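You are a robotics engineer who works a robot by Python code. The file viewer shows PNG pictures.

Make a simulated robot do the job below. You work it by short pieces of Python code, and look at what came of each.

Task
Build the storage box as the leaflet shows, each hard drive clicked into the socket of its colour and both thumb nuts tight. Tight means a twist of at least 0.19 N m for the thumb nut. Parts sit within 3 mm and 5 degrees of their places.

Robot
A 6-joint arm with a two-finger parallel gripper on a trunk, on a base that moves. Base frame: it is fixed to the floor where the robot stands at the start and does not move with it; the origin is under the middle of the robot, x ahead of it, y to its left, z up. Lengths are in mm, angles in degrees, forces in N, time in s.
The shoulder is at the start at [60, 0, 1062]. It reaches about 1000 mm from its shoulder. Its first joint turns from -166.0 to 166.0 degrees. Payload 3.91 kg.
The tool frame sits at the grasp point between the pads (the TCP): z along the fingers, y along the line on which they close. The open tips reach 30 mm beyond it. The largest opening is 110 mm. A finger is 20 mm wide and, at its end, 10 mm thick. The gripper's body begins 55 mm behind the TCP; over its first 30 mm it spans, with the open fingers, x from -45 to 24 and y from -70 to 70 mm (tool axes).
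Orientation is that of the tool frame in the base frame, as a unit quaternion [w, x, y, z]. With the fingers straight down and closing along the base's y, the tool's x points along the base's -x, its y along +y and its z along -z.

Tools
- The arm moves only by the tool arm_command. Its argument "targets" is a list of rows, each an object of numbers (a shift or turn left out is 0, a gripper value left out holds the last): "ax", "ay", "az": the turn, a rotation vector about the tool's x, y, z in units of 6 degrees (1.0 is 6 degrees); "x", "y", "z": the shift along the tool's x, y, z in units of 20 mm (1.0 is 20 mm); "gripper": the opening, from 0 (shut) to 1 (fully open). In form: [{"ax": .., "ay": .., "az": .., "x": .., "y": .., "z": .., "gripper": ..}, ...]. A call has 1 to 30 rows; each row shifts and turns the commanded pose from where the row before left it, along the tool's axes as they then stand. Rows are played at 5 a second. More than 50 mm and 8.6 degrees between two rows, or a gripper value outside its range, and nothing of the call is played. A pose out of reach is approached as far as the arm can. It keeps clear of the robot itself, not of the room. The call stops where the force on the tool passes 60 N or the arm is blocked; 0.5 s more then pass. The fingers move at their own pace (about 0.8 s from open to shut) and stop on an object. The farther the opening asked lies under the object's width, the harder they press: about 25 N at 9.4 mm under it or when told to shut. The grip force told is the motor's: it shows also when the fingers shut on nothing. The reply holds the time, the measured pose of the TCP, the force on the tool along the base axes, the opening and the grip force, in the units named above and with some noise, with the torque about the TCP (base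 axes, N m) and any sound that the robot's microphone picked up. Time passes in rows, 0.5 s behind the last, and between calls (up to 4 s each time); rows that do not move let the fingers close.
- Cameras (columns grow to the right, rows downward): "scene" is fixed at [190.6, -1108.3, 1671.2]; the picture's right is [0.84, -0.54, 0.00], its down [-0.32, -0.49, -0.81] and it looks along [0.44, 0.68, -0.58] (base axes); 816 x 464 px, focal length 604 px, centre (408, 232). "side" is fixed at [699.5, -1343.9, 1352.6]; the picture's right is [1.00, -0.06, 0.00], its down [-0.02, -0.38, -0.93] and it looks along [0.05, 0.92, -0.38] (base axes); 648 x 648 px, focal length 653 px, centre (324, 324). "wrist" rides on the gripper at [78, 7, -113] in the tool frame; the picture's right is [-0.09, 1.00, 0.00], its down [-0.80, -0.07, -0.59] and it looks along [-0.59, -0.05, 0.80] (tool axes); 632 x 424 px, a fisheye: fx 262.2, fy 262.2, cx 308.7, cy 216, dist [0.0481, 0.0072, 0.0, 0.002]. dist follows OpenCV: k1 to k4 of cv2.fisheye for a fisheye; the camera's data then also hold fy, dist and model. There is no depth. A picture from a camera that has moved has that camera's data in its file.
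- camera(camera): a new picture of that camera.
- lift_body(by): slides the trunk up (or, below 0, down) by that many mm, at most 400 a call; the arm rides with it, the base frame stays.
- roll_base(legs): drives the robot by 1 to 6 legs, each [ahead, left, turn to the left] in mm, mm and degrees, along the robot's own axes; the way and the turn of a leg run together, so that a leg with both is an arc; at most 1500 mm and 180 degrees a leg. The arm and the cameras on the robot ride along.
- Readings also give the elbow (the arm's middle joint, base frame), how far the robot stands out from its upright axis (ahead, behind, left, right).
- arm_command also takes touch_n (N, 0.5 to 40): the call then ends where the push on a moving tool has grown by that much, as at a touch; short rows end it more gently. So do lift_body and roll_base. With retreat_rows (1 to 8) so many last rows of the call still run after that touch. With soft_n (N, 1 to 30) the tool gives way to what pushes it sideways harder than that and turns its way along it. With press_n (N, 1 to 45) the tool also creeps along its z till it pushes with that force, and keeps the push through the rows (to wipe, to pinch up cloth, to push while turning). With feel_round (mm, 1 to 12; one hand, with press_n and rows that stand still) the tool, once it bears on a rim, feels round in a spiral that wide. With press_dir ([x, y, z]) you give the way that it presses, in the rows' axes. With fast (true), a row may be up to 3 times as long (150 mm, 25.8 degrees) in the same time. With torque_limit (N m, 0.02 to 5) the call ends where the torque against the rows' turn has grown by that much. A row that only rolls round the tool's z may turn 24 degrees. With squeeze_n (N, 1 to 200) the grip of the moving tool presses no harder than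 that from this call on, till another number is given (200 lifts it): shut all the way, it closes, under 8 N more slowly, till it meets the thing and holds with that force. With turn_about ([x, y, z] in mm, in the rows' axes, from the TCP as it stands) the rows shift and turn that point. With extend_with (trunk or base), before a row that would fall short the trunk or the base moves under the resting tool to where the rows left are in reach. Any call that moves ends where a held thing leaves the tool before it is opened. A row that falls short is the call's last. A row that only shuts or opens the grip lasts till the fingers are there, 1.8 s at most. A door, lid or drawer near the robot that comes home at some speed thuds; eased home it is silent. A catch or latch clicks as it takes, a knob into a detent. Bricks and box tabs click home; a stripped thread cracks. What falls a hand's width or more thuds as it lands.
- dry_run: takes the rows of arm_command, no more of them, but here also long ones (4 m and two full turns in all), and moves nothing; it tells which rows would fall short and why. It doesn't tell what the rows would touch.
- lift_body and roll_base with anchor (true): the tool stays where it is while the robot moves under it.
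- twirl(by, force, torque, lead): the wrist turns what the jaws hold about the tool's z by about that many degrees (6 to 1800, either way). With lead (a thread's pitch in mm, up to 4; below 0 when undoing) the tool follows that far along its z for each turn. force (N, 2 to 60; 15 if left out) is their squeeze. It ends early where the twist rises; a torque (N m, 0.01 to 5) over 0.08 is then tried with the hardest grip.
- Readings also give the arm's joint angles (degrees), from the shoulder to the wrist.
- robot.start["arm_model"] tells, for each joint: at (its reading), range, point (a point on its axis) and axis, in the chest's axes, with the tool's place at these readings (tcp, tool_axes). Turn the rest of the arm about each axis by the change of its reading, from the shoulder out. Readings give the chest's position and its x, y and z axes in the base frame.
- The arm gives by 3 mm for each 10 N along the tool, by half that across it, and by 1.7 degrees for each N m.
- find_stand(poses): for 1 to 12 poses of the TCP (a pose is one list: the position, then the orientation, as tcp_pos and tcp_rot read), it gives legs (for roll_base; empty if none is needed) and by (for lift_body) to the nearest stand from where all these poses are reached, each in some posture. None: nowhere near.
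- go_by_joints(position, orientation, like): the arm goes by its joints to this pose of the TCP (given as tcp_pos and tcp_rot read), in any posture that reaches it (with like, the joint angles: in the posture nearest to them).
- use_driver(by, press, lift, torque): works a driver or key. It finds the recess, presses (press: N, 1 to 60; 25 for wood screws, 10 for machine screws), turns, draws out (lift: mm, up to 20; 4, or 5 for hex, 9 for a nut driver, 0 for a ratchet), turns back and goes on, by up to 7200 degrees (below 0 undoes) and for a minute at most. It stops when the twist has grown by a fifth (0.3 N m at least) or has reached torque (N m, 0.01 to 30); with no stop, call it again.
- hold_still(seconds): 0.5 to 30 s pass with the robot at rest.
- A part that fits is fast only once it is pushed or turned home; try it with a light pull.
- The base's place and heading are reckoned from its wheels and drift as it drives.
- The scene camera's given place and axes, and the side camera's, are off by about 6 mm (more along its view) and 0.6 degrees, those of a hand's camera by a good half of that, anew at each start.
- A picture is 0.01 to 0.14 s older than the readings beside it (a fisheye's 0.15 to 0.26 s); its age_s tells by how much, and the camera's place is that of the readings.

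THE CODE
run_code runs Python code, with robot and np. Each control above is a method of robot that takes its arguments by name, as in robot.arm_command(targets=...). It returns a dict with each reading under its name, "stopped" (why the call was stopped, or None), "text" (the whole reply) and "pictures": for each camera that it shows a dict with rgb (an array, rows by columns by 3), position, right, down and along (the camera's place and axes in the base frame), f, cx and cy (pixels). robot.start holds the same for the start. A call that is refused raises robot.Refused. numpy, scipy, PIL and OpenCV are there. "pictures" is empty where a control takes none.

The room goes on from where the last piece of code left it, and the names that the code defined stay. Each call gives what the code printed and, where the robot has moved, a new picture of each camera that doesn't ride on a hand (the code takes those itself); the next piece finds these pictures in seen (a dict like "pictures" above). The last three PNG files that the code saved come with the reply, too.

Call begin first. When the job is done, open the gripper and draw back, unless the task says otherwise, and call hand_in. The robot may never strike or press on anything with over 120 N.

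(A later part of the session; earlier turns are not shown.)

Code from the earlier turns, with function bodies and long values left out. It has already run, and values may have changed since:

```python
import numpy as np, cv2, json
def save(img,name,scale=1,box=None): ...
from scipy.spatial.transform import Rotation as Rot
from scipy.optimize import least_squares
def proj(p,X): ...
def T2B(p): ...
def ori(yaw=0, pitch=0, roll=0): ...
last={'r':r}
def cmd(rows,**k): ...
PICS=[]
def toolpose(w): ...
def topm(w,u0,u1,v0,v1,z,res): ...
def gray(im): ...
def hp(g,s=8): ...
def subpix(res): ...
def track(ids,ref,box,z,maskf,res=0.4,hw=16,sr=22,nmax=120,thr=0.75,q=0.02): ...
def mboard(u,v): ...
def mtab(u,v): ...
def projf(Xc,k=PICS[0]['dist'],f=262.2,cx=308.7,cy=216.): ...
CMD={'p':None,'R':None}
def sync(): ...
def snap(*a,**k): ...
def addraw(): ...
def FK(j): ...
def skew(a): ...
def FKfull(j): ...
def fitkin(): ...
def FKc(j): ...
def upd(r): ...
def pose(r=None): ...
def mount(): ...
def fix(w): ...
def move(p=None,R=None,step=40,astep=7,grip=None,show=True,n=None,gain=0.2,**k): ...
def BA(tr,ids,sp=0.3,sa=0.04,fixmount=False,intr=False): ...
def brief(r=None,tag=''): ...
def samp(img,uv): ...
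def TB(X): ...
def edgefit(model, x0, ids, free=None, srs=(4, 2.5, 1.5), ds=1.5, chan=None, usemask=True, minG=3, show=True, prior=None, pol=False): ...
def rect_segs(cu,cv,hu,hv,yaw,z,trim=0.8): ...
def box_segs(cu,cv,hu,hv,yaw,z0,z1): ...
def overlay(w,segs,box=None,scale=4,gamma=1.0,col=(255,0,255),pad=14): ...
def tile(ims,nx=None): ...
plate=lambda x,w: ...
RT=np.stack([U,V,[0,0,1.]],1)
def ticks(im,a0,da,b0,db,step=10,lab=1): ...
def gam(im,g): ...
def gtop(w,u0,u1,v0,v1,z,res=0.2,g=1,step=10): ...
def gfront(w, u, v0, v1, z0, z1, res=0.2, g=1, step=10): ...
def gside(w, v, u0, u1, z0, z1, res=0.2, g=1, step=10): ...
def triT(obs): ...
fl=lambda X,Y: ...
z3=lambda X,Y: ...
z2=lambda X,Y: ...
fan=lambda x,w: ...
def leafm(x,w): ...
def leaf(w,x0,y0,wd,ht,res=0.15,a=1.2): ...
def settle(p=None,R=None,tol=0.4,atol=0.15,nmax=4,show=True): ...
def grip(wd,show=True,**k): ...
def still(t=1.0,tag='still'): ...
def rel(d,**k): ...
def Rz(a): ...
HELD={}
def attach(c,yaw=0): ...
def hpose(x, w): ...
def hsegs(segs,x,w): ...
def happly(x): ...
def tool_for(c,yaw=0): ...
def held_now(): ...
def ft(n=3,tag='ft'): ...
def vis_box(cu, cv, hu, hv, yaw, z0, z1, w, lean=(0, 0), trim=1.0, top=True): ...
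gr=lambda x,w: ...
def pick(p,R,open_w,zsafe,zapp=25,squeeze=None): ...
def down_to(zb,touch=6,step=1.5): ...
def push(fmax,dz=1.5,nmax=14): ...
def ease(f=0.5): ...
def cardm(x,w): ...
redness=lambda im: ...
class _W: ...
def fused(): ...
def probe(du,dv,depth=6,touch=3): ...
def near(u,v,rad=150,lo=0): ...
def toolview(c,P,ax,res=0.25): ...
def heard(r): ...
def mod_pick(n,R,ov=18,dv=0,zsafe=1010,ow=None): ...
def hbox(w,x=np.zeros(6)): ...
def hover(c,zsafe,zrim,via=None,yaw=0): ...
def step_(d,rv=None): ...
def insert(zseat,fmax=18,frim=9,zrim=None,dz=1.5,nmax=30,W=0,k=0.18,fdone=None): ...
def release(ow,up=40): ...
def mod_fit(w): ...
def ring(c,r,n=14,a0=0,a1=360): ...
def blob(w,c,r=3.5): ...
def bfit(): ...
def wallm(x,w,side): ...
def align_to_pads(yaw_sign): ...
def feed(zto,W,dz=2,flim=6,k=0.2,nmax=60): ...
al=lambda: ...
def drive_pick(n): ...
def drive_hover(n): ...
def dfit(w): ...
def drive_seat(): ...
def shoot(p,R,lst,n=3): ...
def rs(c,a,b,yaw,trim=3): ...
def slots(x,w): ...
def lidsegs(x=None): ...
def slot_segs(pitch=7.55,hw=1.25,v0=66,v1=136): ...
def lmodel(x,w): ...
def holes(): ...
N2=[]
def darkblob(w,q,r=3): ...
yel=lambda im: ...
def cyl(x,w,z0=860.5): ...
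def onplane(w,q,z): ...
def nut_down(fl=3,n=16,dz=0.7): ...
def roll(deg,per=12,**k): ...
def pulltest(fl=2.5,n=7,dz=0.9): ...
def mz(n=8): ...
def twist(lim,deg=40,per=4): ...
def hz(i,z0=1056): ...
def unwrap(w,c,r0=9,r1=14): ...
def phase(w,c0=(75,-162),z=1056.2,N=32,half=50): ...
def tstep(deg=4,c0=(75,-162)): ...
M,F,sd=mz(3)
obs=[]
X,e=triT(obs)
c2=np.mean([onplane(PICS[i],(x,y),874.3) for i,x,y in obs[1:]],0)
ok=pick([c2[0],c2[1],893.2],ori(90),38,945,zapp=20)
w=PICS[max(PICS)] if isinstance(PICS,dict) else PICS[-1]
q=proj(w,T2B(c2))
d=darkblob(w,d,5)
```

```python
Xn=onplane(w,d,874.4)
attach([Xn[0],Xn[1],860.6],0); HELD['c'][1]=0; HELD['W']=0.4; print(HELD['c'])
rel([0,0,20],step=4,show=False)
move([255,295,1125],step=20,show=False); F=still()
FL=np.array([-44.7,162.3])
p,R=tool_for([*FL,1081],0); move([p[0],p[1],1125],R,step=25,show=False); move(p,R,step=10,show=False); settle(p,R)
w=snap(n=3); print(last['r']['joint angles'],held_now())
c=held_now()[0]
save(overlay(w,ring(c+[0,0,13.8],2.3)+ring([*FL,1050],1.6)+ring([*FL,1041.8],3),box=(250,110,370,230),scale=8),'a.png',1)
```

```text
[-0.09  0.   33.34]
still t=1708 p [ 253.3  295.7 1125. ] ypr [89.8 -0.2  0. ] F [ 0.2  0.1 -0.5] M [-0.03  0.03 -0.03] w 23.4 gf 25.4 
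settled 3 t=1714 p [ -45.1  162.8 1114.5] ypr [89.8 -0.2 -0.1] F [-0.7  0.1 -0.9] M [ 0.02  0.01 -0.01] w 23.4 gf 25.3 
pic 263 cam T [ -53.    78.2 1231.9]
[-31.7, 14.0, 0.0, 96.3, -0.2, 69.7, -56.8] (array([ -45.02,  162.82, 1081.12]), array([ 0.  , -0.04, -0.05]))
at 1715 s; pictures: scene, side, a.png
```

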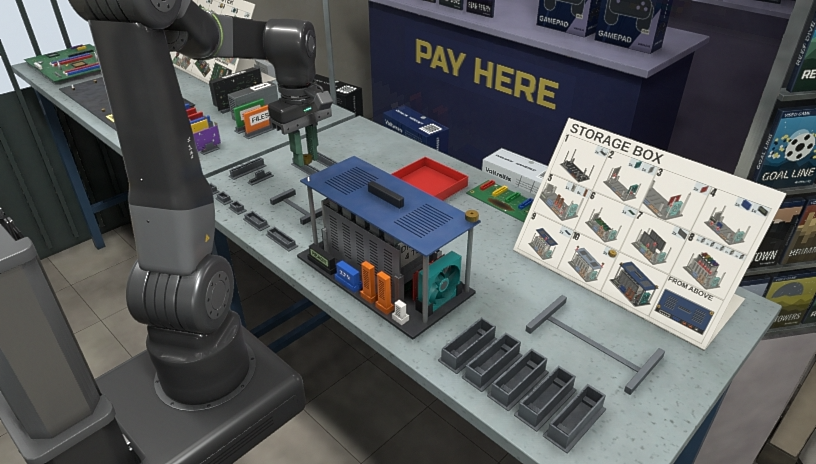

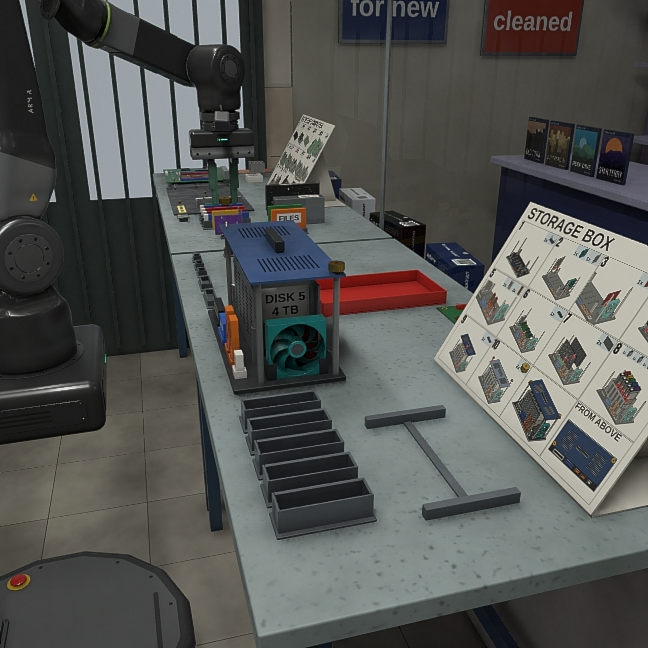

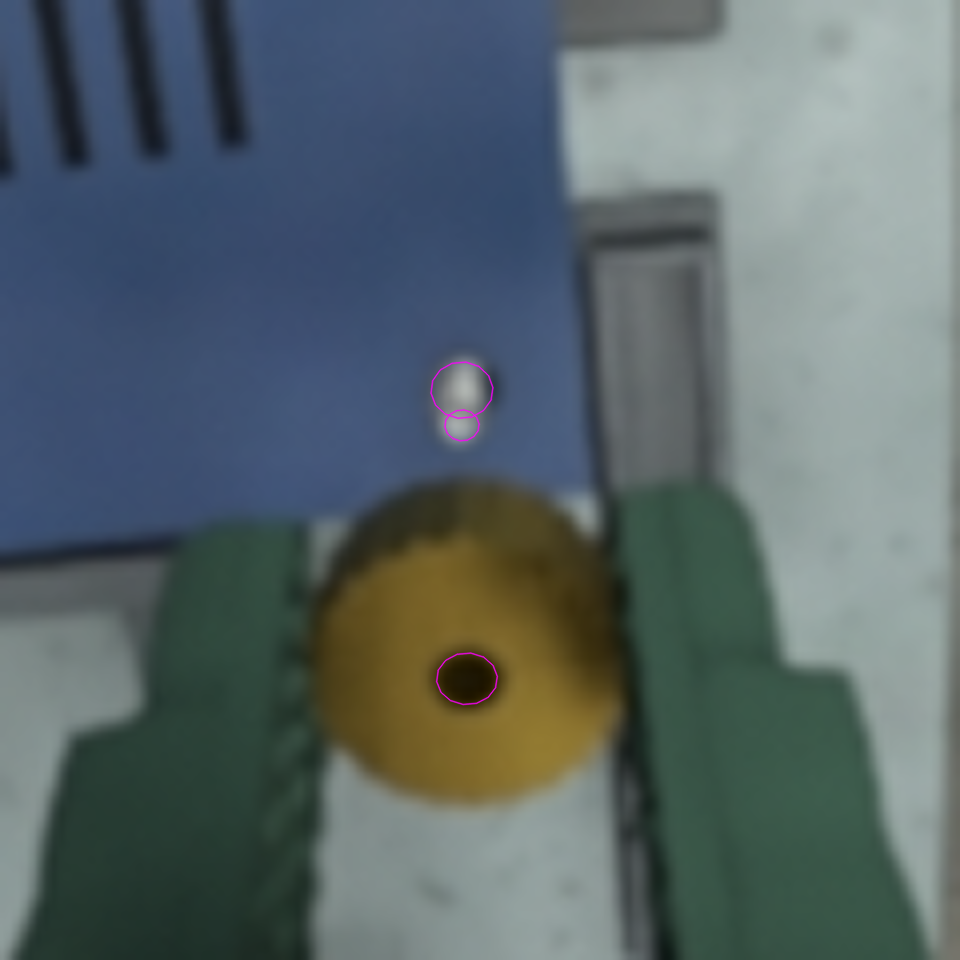

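```python
p,R=tool_for([*FL,1053],0)
r=move(p,R,step=4,touch_n=3,show=False); settle(p,R,tol=0.3); print(held_now())
nut_down(fl=3.5,n=18)
if fused()[2]<1047.5:
    for i in range(5):
        r=roll(40,torque_limit=0.15)
        if r['stopped']: break
    print(pulltest())
w=snap(n=3); c=held_now()[0]
save(overlay(w,ring(c+[0,0,13.8],2.3),box=(250,110,370,230),scale=8),'a.png',1)
```

```text
settled 3 t=1719 p [ -45.3  162.7 1087.2] ypr [89.9 -0.1 -0.2] F [ 0.4  0.2 -0.5] M [ 0.02  0.01 -0.02] w 23.4 gf 24.7 
(array([ -45.17,  162.74, 1053.86]), array([ 0.06, -0.12,  0.06]))
0 [ -45.1  162.5 1052.7] cmd [ -44.7  162.3 1052.3] F [-0.4  0.  -0.6] M [-0.04  0.01  0.  ] [] 
1 [ -45.8  162.1 1051.8] cmd [ -44.7  162.3 1051.6] F [-0.1 -0.3  0.3] M [ 0.03 -0.01  0.  ] [] 
2 [ -45.4  162.6 1050.7] cmd [ -44.7  162.3 1050.9] F [-0.2 -0.  -0.3] M [ 0.06 -0.02  0.01] [] 
3 [ -45.5  161.7 1050.2] cmd [ -44.7  162.3 1050.2] F [-0.3 -0.   0.1] M [-0.    0.04 -0.01] [] 
4 [ -44.9  162.2 1049.6] cmd [ -44.7  162.3 1049.5] F [0.  0.  0.1] M [ 0.02 -0.01  0.  ] [] 
5 [ -44.6  162.3 1049.6] cmd [ -44.7  162.3 1048.8] F [ 0.2  0.1 -0.1] M [-0.04 -0.01  0.  ] [] 
6 [ -44.8  162.2 1049. ] cmd [ -44.7  162.3 1048.1] F [0.5 0.2 0. ] M [-0.   -0.02  0.02] [] 
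7 [ -44.8  162.3 1047.7] cmd [ -44.7  162.3 1047.4] F [-0.1  0.1  0.1] M [-0.   -0.02  0.01] [] 
8 [ -44.9  162.  1046.4] cmd [ -44.7  162.3 1046.7] F [ 0.9  0.4 -0.1] M [-0.01 -0.01 -0.01] [] 
9 [ -44.7  162.5 1045.2] cmd [ -44.7  162.3 1046. ] F [-0.3 -0.5 -1.6] M [-0.02 -0.02 -0.03] [] 
10 [ -44.7  162.5 1045.7] cmd [ -44.7  162.3 1045.3] F [0.6 0.3 1.6] M [ 0.01  0.04 -0.01] [] 
11 [ -44.7  162.5 1045.7] cmd [ -44.7  162.3 1044.6] F [1.  0.7 1.7] M [-0.03  0.03 -0.01] [] 
12 [ -44.7  162.5 1045.2] cmd [ -44.6  162.3 1043.9] F [0.9 0.8 4.3] M [ 0.01 -0.   -0.06] [] 
roll 40 [ -44.8  163.2 1045.5] F [ 2.9 -1.   1.5] M [ 0.03 -0.02  0.  ] j7 -17.2 [] 
roll 40 [ -44.5  162.6 1045.3] F [0.9 0.5 4. ] M [ 0.04 -0.03  0.04] j7 22.4 [] 
roll 40 [ -44.4  162.6 1045.2] F [1.1 0.6 3.4] M [ 0.02 -0.05  0.05] j7 62.3 [] 
roll 40 [ -44.6  162.2 1044.9] F [1.3 0.4 3.7] M [0.02 0.03 0.08] j7 102.5 [] 
roll 40 [ -44.8  162.4 1045. ] F [1.7 0.8 4. ] M [0.02 0.01 0.03] j7 142.6 [] 
0 [ -45.3  162.4 1044.8] cmd [ -44.6  162.1 1044.8] F [ 3.2 -0.9  1.5] M [ 0.02 -0.02  0.04] [] 
1 [ -44.7  162.2 1045.1] cmd [ -44.6  162.1 1045.7] F [ 0.9  0.4 -1.5] M [ 0.02  0.01 -0.01] [] 
2 [ -44.8  162.5 1045. ] cmd [ -44.6  162.1 1046.6] F [ 0.2  0.6 -4.6] M [ 0.01 -0.03 -0.03] [] 
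True
pic 264 cam T [  -9.2  239.5 1196. ]
at 1742 s; pictures: scene, side, a.png
```

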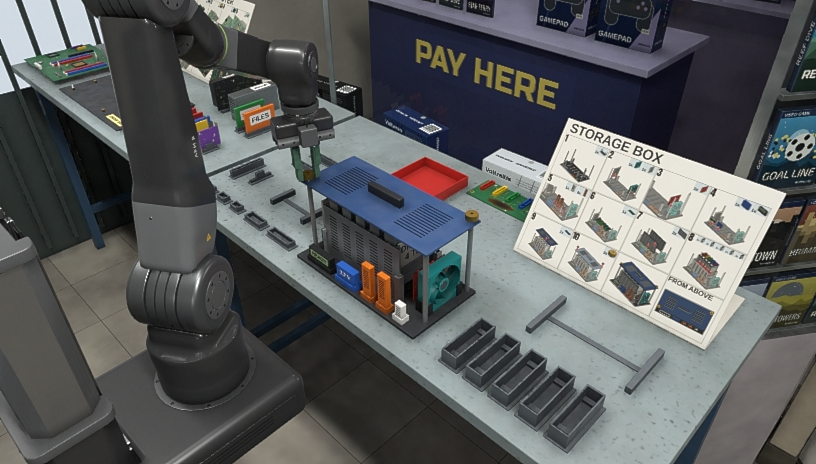

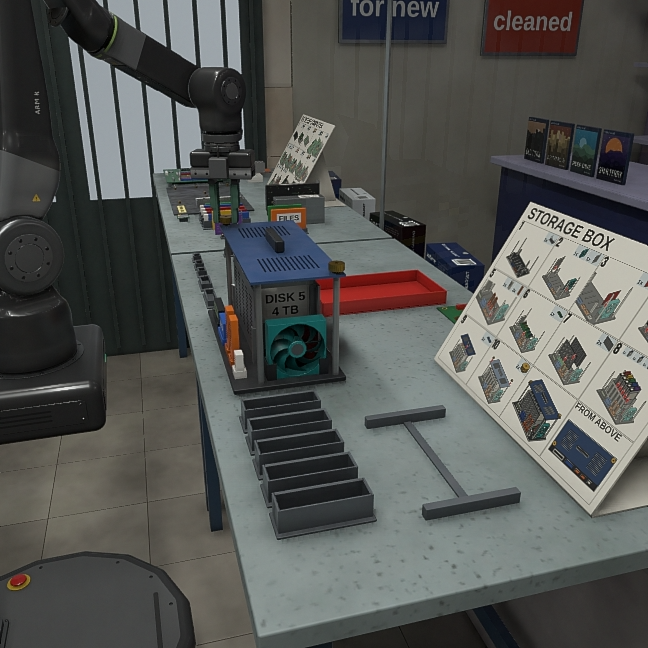

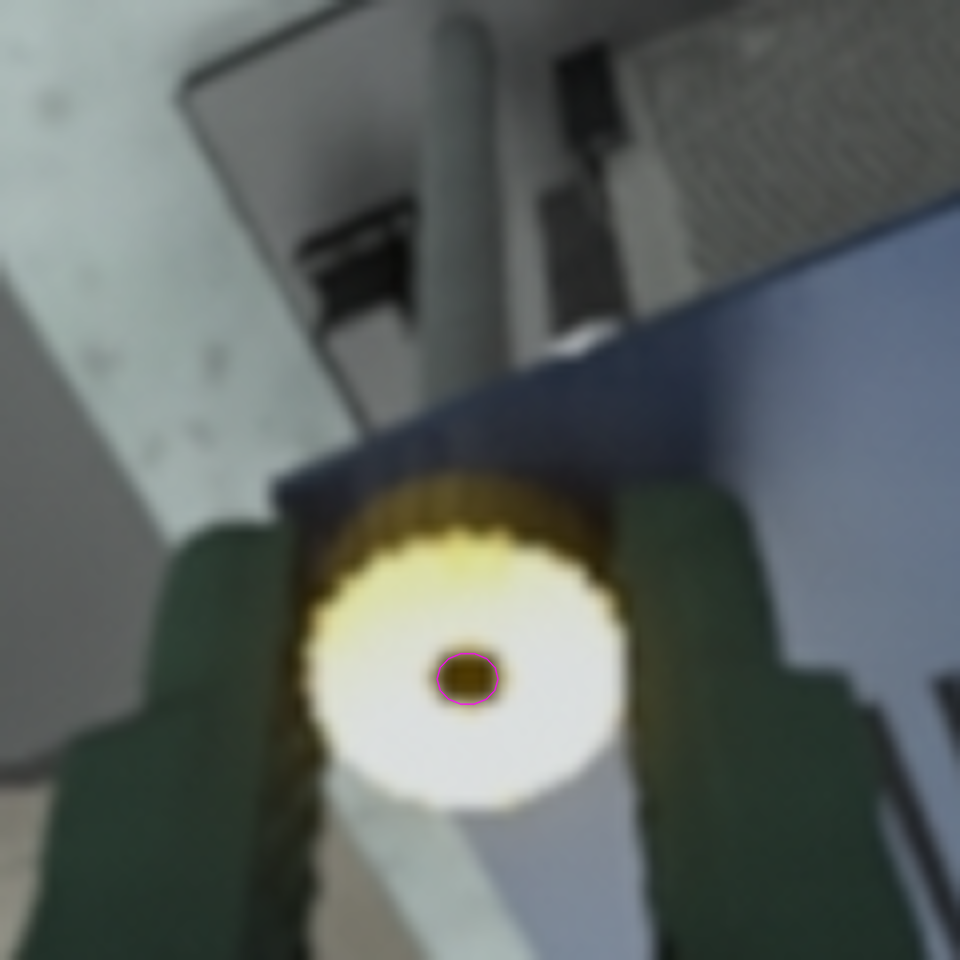

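```python
step_(np.array([0,0,-1.3])); grip(34); sync()
FL=np.array([-44.6,162.4])
move([*FL,1078.0],ori(-30),show=False); move([*FL,1078.0],ori(50),show=False)
settle([*FL,1078.0],ori(50),tol=0.3)
r=upd(robot.twirl(by=1800,force=15,lead=0.8,torque=0.25)); sync(); print(r['text']); print(pose()[0])
w=snap(n=3); save(overlay(w,[],box=(250,110,370,230),scale=8),'a.png',1)
def hz2(w,c,z0=1056):
    q=proj(w,T2B([c[0],c[1],z0])); d=darkblob(w,q,4); d=np.array(darkblob(w,d,4))
    so=least_squares(lambda z: proj(w,T2B([c[0],c[1],z[0]]))-d,[z0]); return so.x.round(2),so.fun.round(2)
print(hz2(w,FL))
```

```text
grip t=1744 p [ -45.   161.7 1079.4] ypr [-109.9   -0.1    0.2] F [-0.   0.3 -0.8] M [-0.01 -0.02  0.  ] w 34.6 gf 0.0 
settled 3 t=1752 p [ -44.6  162.6 1078.2] ypr [49.9  0.1  0.2] F [ 0.5 -0.2  0.4] M [ 0.02 -0.01 -0.03] w 34.6 gf 0.0 
clock: 1820.0
tcp_pos: [589.7, -124.9, 1075.7]
tcp_rot: [0.001, 0.813, 0.582, 0.003]
wrist_force: [0.6, 0.4, 0.9]
mean force: [0.57, -0.16, 0.53]
torque: [-0.03, -0.05, 0.0]
grip_width: 39.0
gripper_force: 0.1
joint angles: [-31.7, 16.8, 0.0, 100.1, -0.2, 62.7, 154.0]
elbow: [333.1, -290.4, 1489.0]
trunk travel left (down, up): [-477.0, 63.0]
robot x, y, heading: [217.6, -358.6, 13.5]
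stands out: [486.0, 280.0, 280.0, 280.0]
chest position: [218.6, -360.4, 1062.2]
chest axes: [[0.9722, 0.2342, -0.0004], [-0.2342, 0.9722, -0.0005], [0.0003, 0.0006, 1.0]]
fingers rolled: 1250.0
strokes: 8
[ -44.99  162.99 1075.49]
pic 265 cam T [   4.3  232.1 1193.1]
(array([1055.8]), array([ 0.47, -0.01]))
at 1821 s; pictures: scene, side, a.png
```

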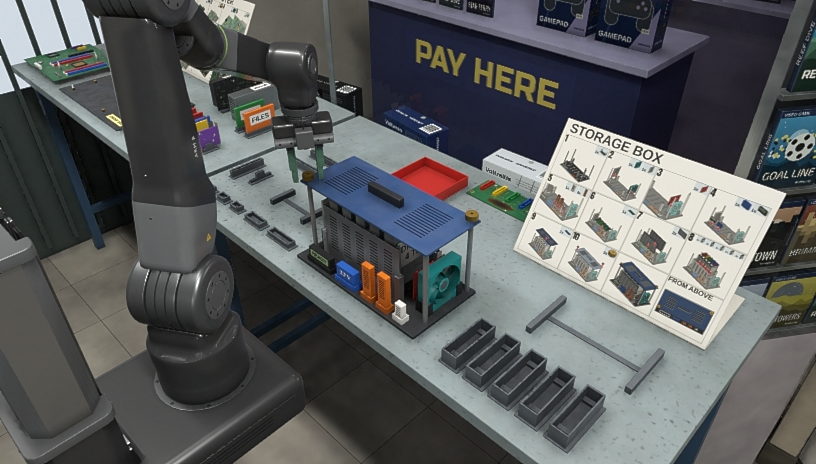

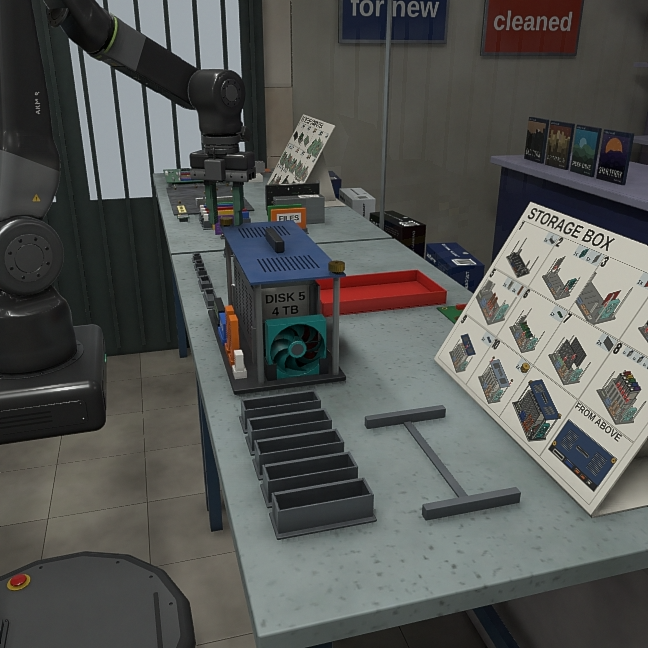

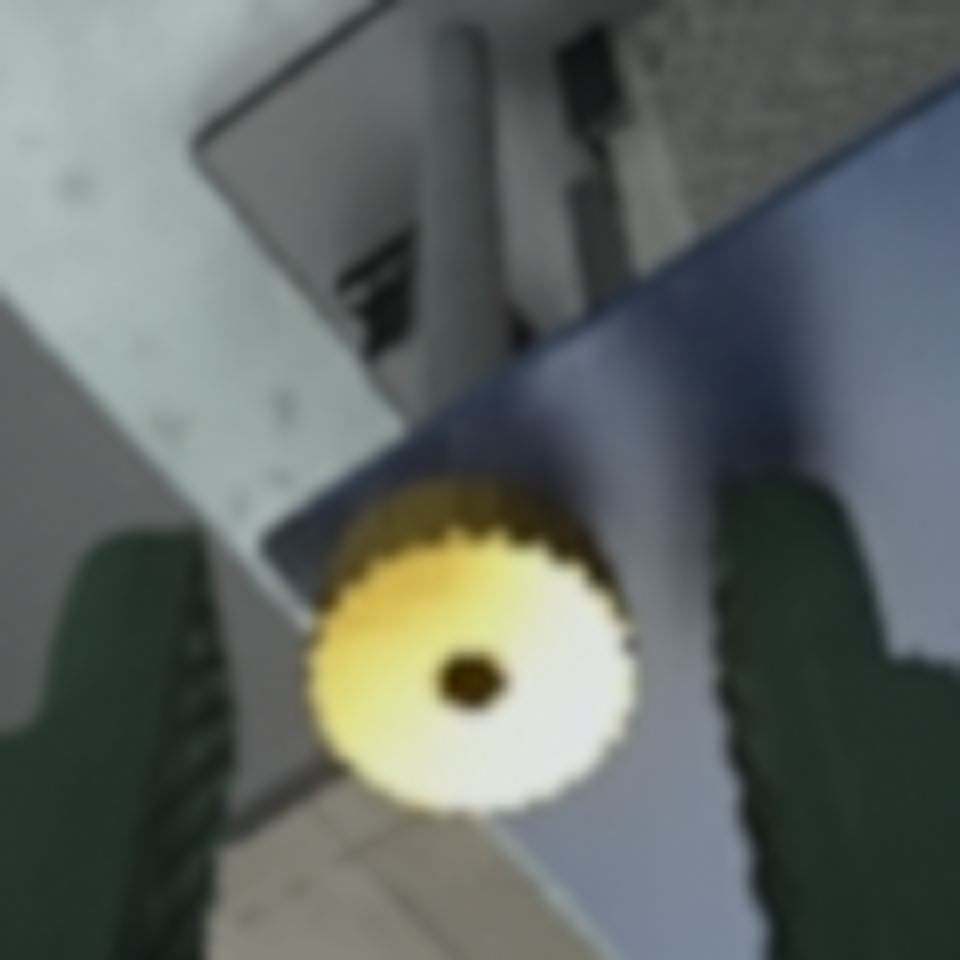

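```python
move([*FL,1075.5],ori(-30),show=False); move([*FL,1075.2],ori(50),show=False)
settle([*FL,1075.0],ori(50),tol=0.3)
grip(0,squeeze_n=200); M,F,sd=mz(4); print('base',M.round(3),F.round(1),last['r']['grip_width'])
w=snap(n=3,quiet=True); print(phase(w,FL,1055.8,N=24))
for k in range(3):
    r=twist(round(0.26-M[2],2),deg=56,per=2)
    w=snap(n=3,quiet=True); print(phase(w,FL,1055.8,N=24),hz2(w,FL))
    if r['stopped']: break
    M,F,sd=mz(4); print('base',M.round(3),F.round(1),last['r']['grip_width'])
```

```text
settled 3 t=1829 p [ -45.4  162.1 1075.2] ypr [49.9  0.2  0. ] F [ 0.4 -0.5 -1. ] M [-0.01  0.   -0.02] w 39.0 gf 0.2 
grip t=1830 p [ -45.4  162.1 1074.4] ypr [50.  -0.5  0. ] F [ 0.9 -0.6 -0.1] M [-0.02 -0.02 -0.04] w 23.6 gf 24.8 
base [-0.01 -0.01  0.01] [ 2.  -1.3  0.2] 23.6
(12.77, 0.95)
lim 0.24 rolled 55.4 M [-0.09  0.03  0.15] F [-2.6 -0.6  1.2] w 24.0 [] None
(8.45, 1.0) (array([1057.88]), array([-0.26,  0.  ]))
base [-0.07  0.    0.05] [-0.5 -1.4  1.2] 23.9
lim 0.21 rolled 42.4 M [ 0.05 -0.06 -0.12] F [1.3 1.4 0.9] w 23.2 [] stopped in row 23: the torque grew by the amount asked; the commanded pose is now the measured one
(3.56, 1.78) (array([1055.86]), array([ 0.62, -0.01]))
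at 1847 s; pictures: scene, side
```

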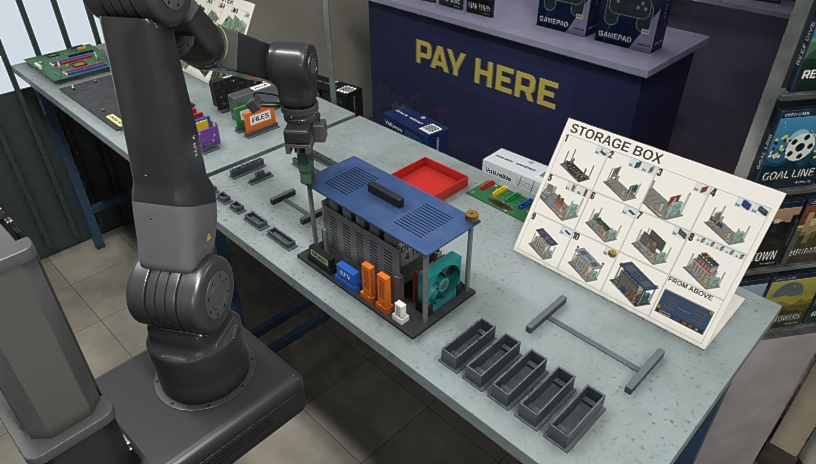

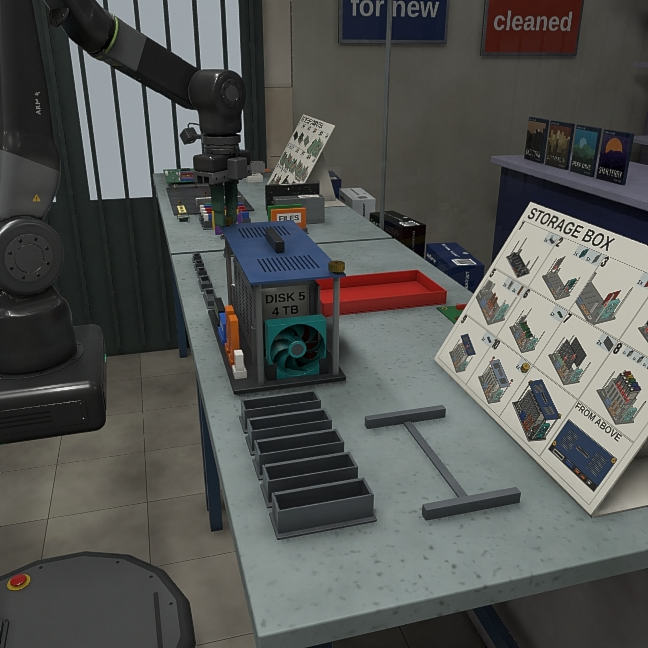

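```python
def tstep(deg=4,c0=(75,-162),z=1056):
    r=cmd([dict(az=deg/6.)]); CMD['R']=CMD['R']@Rot.from_rotvec([0,0,np.radians(deg)]).as_matrix()
    M=[(np.array(r['torque'])@RT)[2]]; h=heard(r); wd=r['grip_width']
    r=cmd([{}]); M.append((np.array(r['torque'])@RT)[2]); h+=heard(r)
    w=snap(n=3,quiet=True); print('j7',last['r']['joint angles'][-1],'Mz',np.round(M,2),'phase',phase(w,c0,z,N=24),'w',wd,'F',(np.array(r['wrist_force'])@RT).round(1),h)
    return M[0]
for k in range(5):
    m=tstep(4,FL,1055.8)
    if m>0.3: break
M,F,sd=mz(4); print('base',M.round(3),F.round(1),last['r']['grip_width'])
```

```text
j7 84.6 Mz [0.23 0.11] phase (13.64, 2.19) w 23.2 F [ 2.  -0.1  0.1] []
j7 88.5 Mz [0.2  0.14] phase (10.46, 1.93) w 23.2 F [0.8 0.9 1.7] []
j7 92.6 Mz [0.18 0.18] phase (6.46, 1.48) w 23.2 F [1.1 0.8 1.3] []
j7 96.6 Mz [0.22 0.15] phase (4.6, 0.43) w 23.2 F [-0.3 -2.8  1.3] []
j7 100.5 Mz [0.23 0.1 ] phase (14.59, 0.57) w 23.2 F [-0.6 -2.1  0.9] []
base [-0.05  0.01  0.07] [-1.5 -1.8  0.3] 23.2
at 1855 s; pictures: scene, side
```

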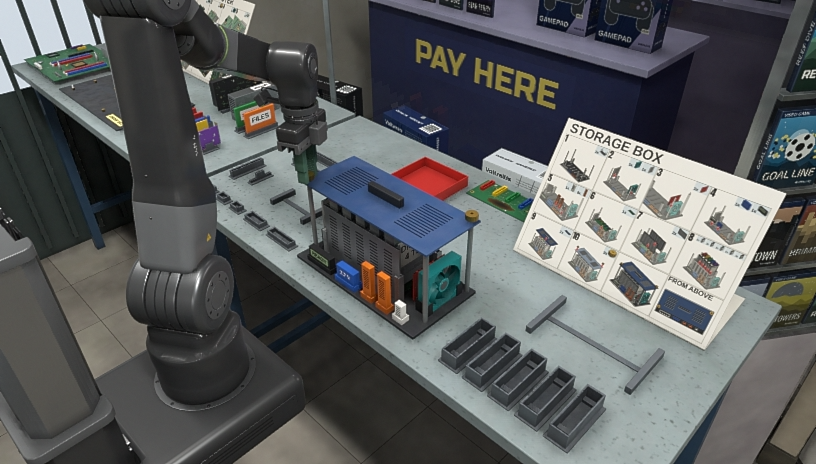

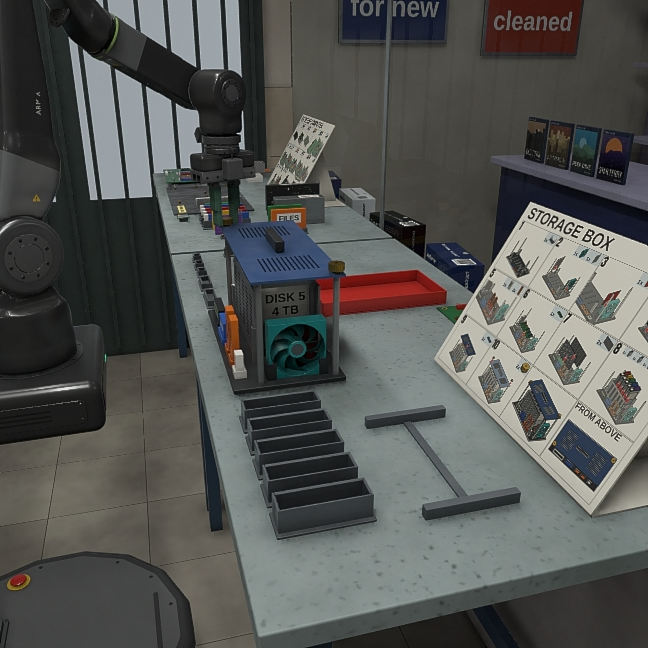

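```python
for k in range(3):
    j0=last['r']['joint angles'][-1]
    if j0>135: break
    r=twist(round(0.30-M[2],2),deg=26,per=2)
    w=snap(n=3,quiet=True); print(phase(w,FL,1055.8,N=24),hz2(w,FL))
    M,F,sd=mz(4); print('base',M.round(3),F.round(1),last['r']['grip_width'])
    if r['stopped'] and last['r']['joint angles'][-1]-j0<5: break
```

```text
lim 0.23 rolled 4.1 M [-0.03  0.04 -0.11] F [0.5 1.4 1.2] w 23.2 [] stopped in row 3: the torque grew by the amount asked; the commanded pose is now the measured one
(6.65, 2.26) (array([1057.26]), array([ 0.62, -0.01]))
base [ 0.01 -0.05 -0.04] [1.3 0.9 1.3] 23.2
at 1858 s; pictures: scene, side
```

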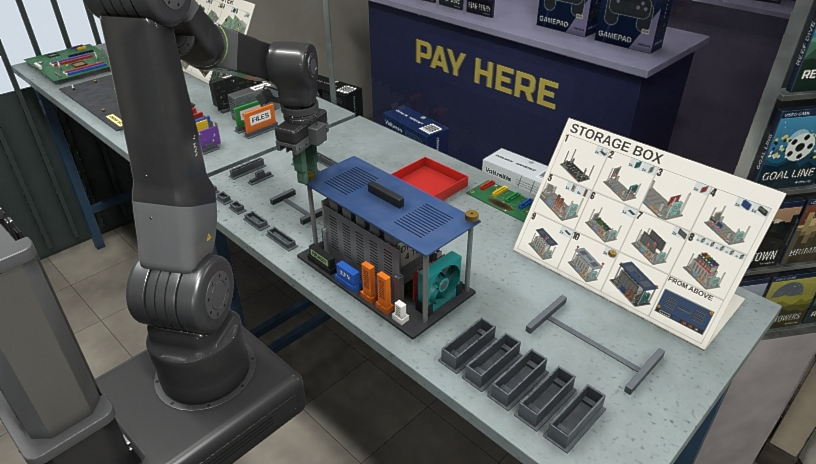

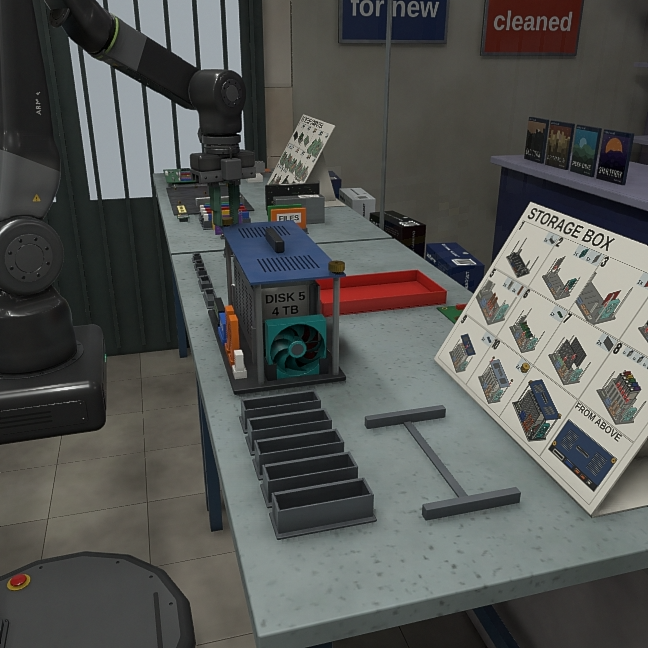

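```python
M,F,sd=mz(4); print('base',M.round(3))
r=twist(round(0.29-M[2],2),deg=20,per=2)
w=snap(n=3,quiet=True); print(phase(w,FL,1055.8,N=24),hz2(w,FL))
M,F,sd=mz(2); print('after',M.round(3))
grip(42); sync()
w=snap(n=3,quiet=True); print(phase(w,FL,1055.8,N=24),hz2(w,FL))
save(overlay(w,[],box=(250,110,370,230),scale=8),'a.png',1)
```

```text
base [ 0.03 -0.02 -0.02]
lim 0.31 rolled 6.0 M [ 0.02  0.06 -0.11] F [ 0.5  1.5 -0.6] w 23.2 [] stopped in row 5: the torque grew by the amount asked; the commanded pose is now the measured one
(14.65, 4.4) (array([1056.55]), array([-0.4,  0. ]))
after [ 0.   -0.01 -0.03]
grip t=1863 p [ -45.2  162.7 1074.5] ypr [-77.2   0.2  -0.2] F [0.4 0.2 0.9] M [-0.02  0.02  0.02] w 42.2 gf 0.0 
(14.88, 5.73) (array([1056.8]), array([ 0.17, -0.  ]))
at 1864 s; pictures: scene, side, a.png
```

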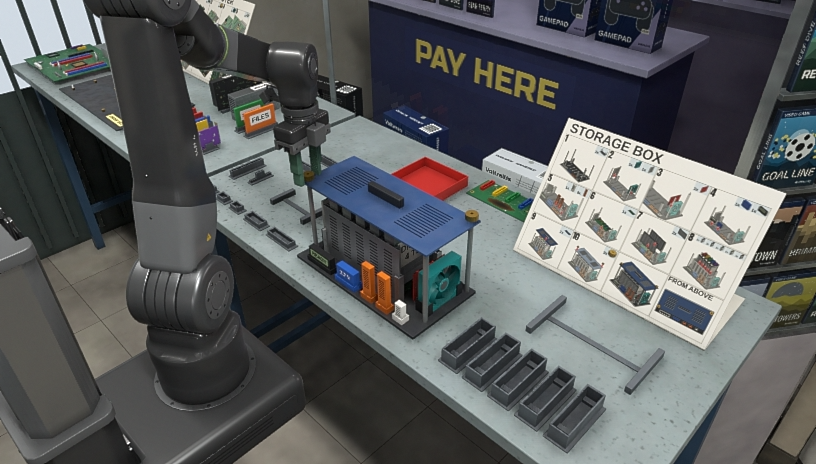

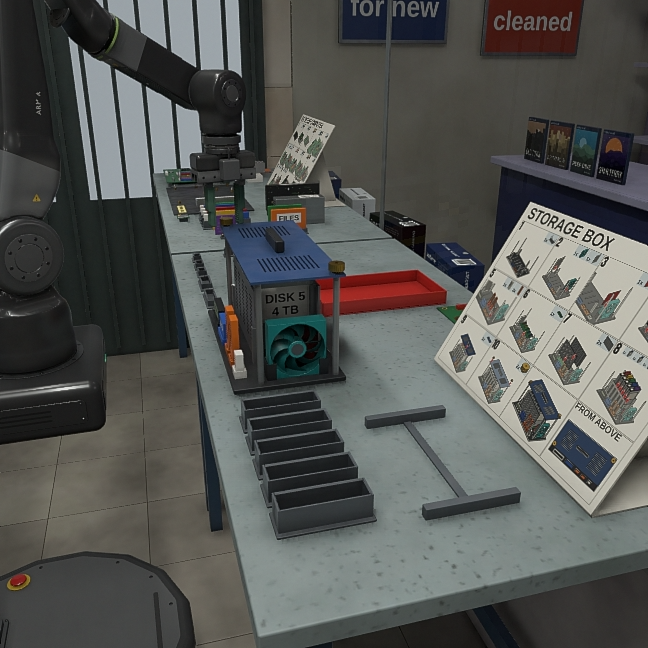

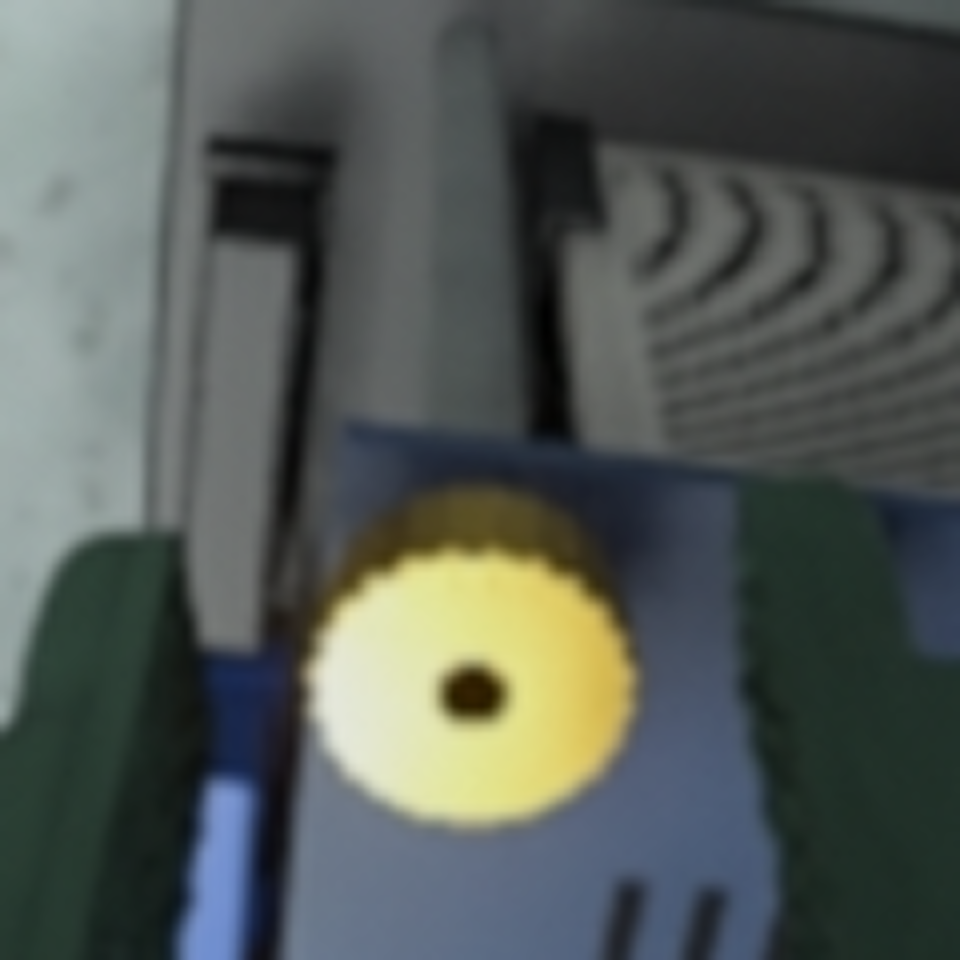

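```python
rel([0,0,70],step=10,touch_n=5,show=False)
move([-45,120,1170],ori(0),grip=110,show=False)
FIN=[]
shoot([15,0,1200],ori(0),FIN)
shoot([-95,0,1140],ori(0,pitch=0),FIN)
save(np.vstack([cv2.resize(PICS[i]['rgb'][:300],None,fx=2,fy=2,interpolation=cv2.INTER_CUBIC) for i in FIN]),'a.png',1)
s0=robot.start['pictures']; sc=robot.camera(camera='scene')['pictures']['scene']['rgb']; sd_=robot.camera(camera='side')['pictures']['side']['rgb']
save(np.vstack([s0['scene']['rgb'],sc]),'b.png',1.6)
save(np.hstack([cv2.resize(sc[140:345,285:495],None,fx=4,fy=4,interpolation=cv2.INTER_CUBIC),cv2.resize(sd_[200:405,195:365],None,fx=4,fy=4,interpolation=cv2.INTER_CUBIC)]),'c.png',1)
```

```text
pic 277 cam T [ -70.4    7.3 1318.8]
pic 278 cam T [-178.6    9.4 1257.7]
at 1876 s; pictures: scene, side, a.png, b.png, c.png
```

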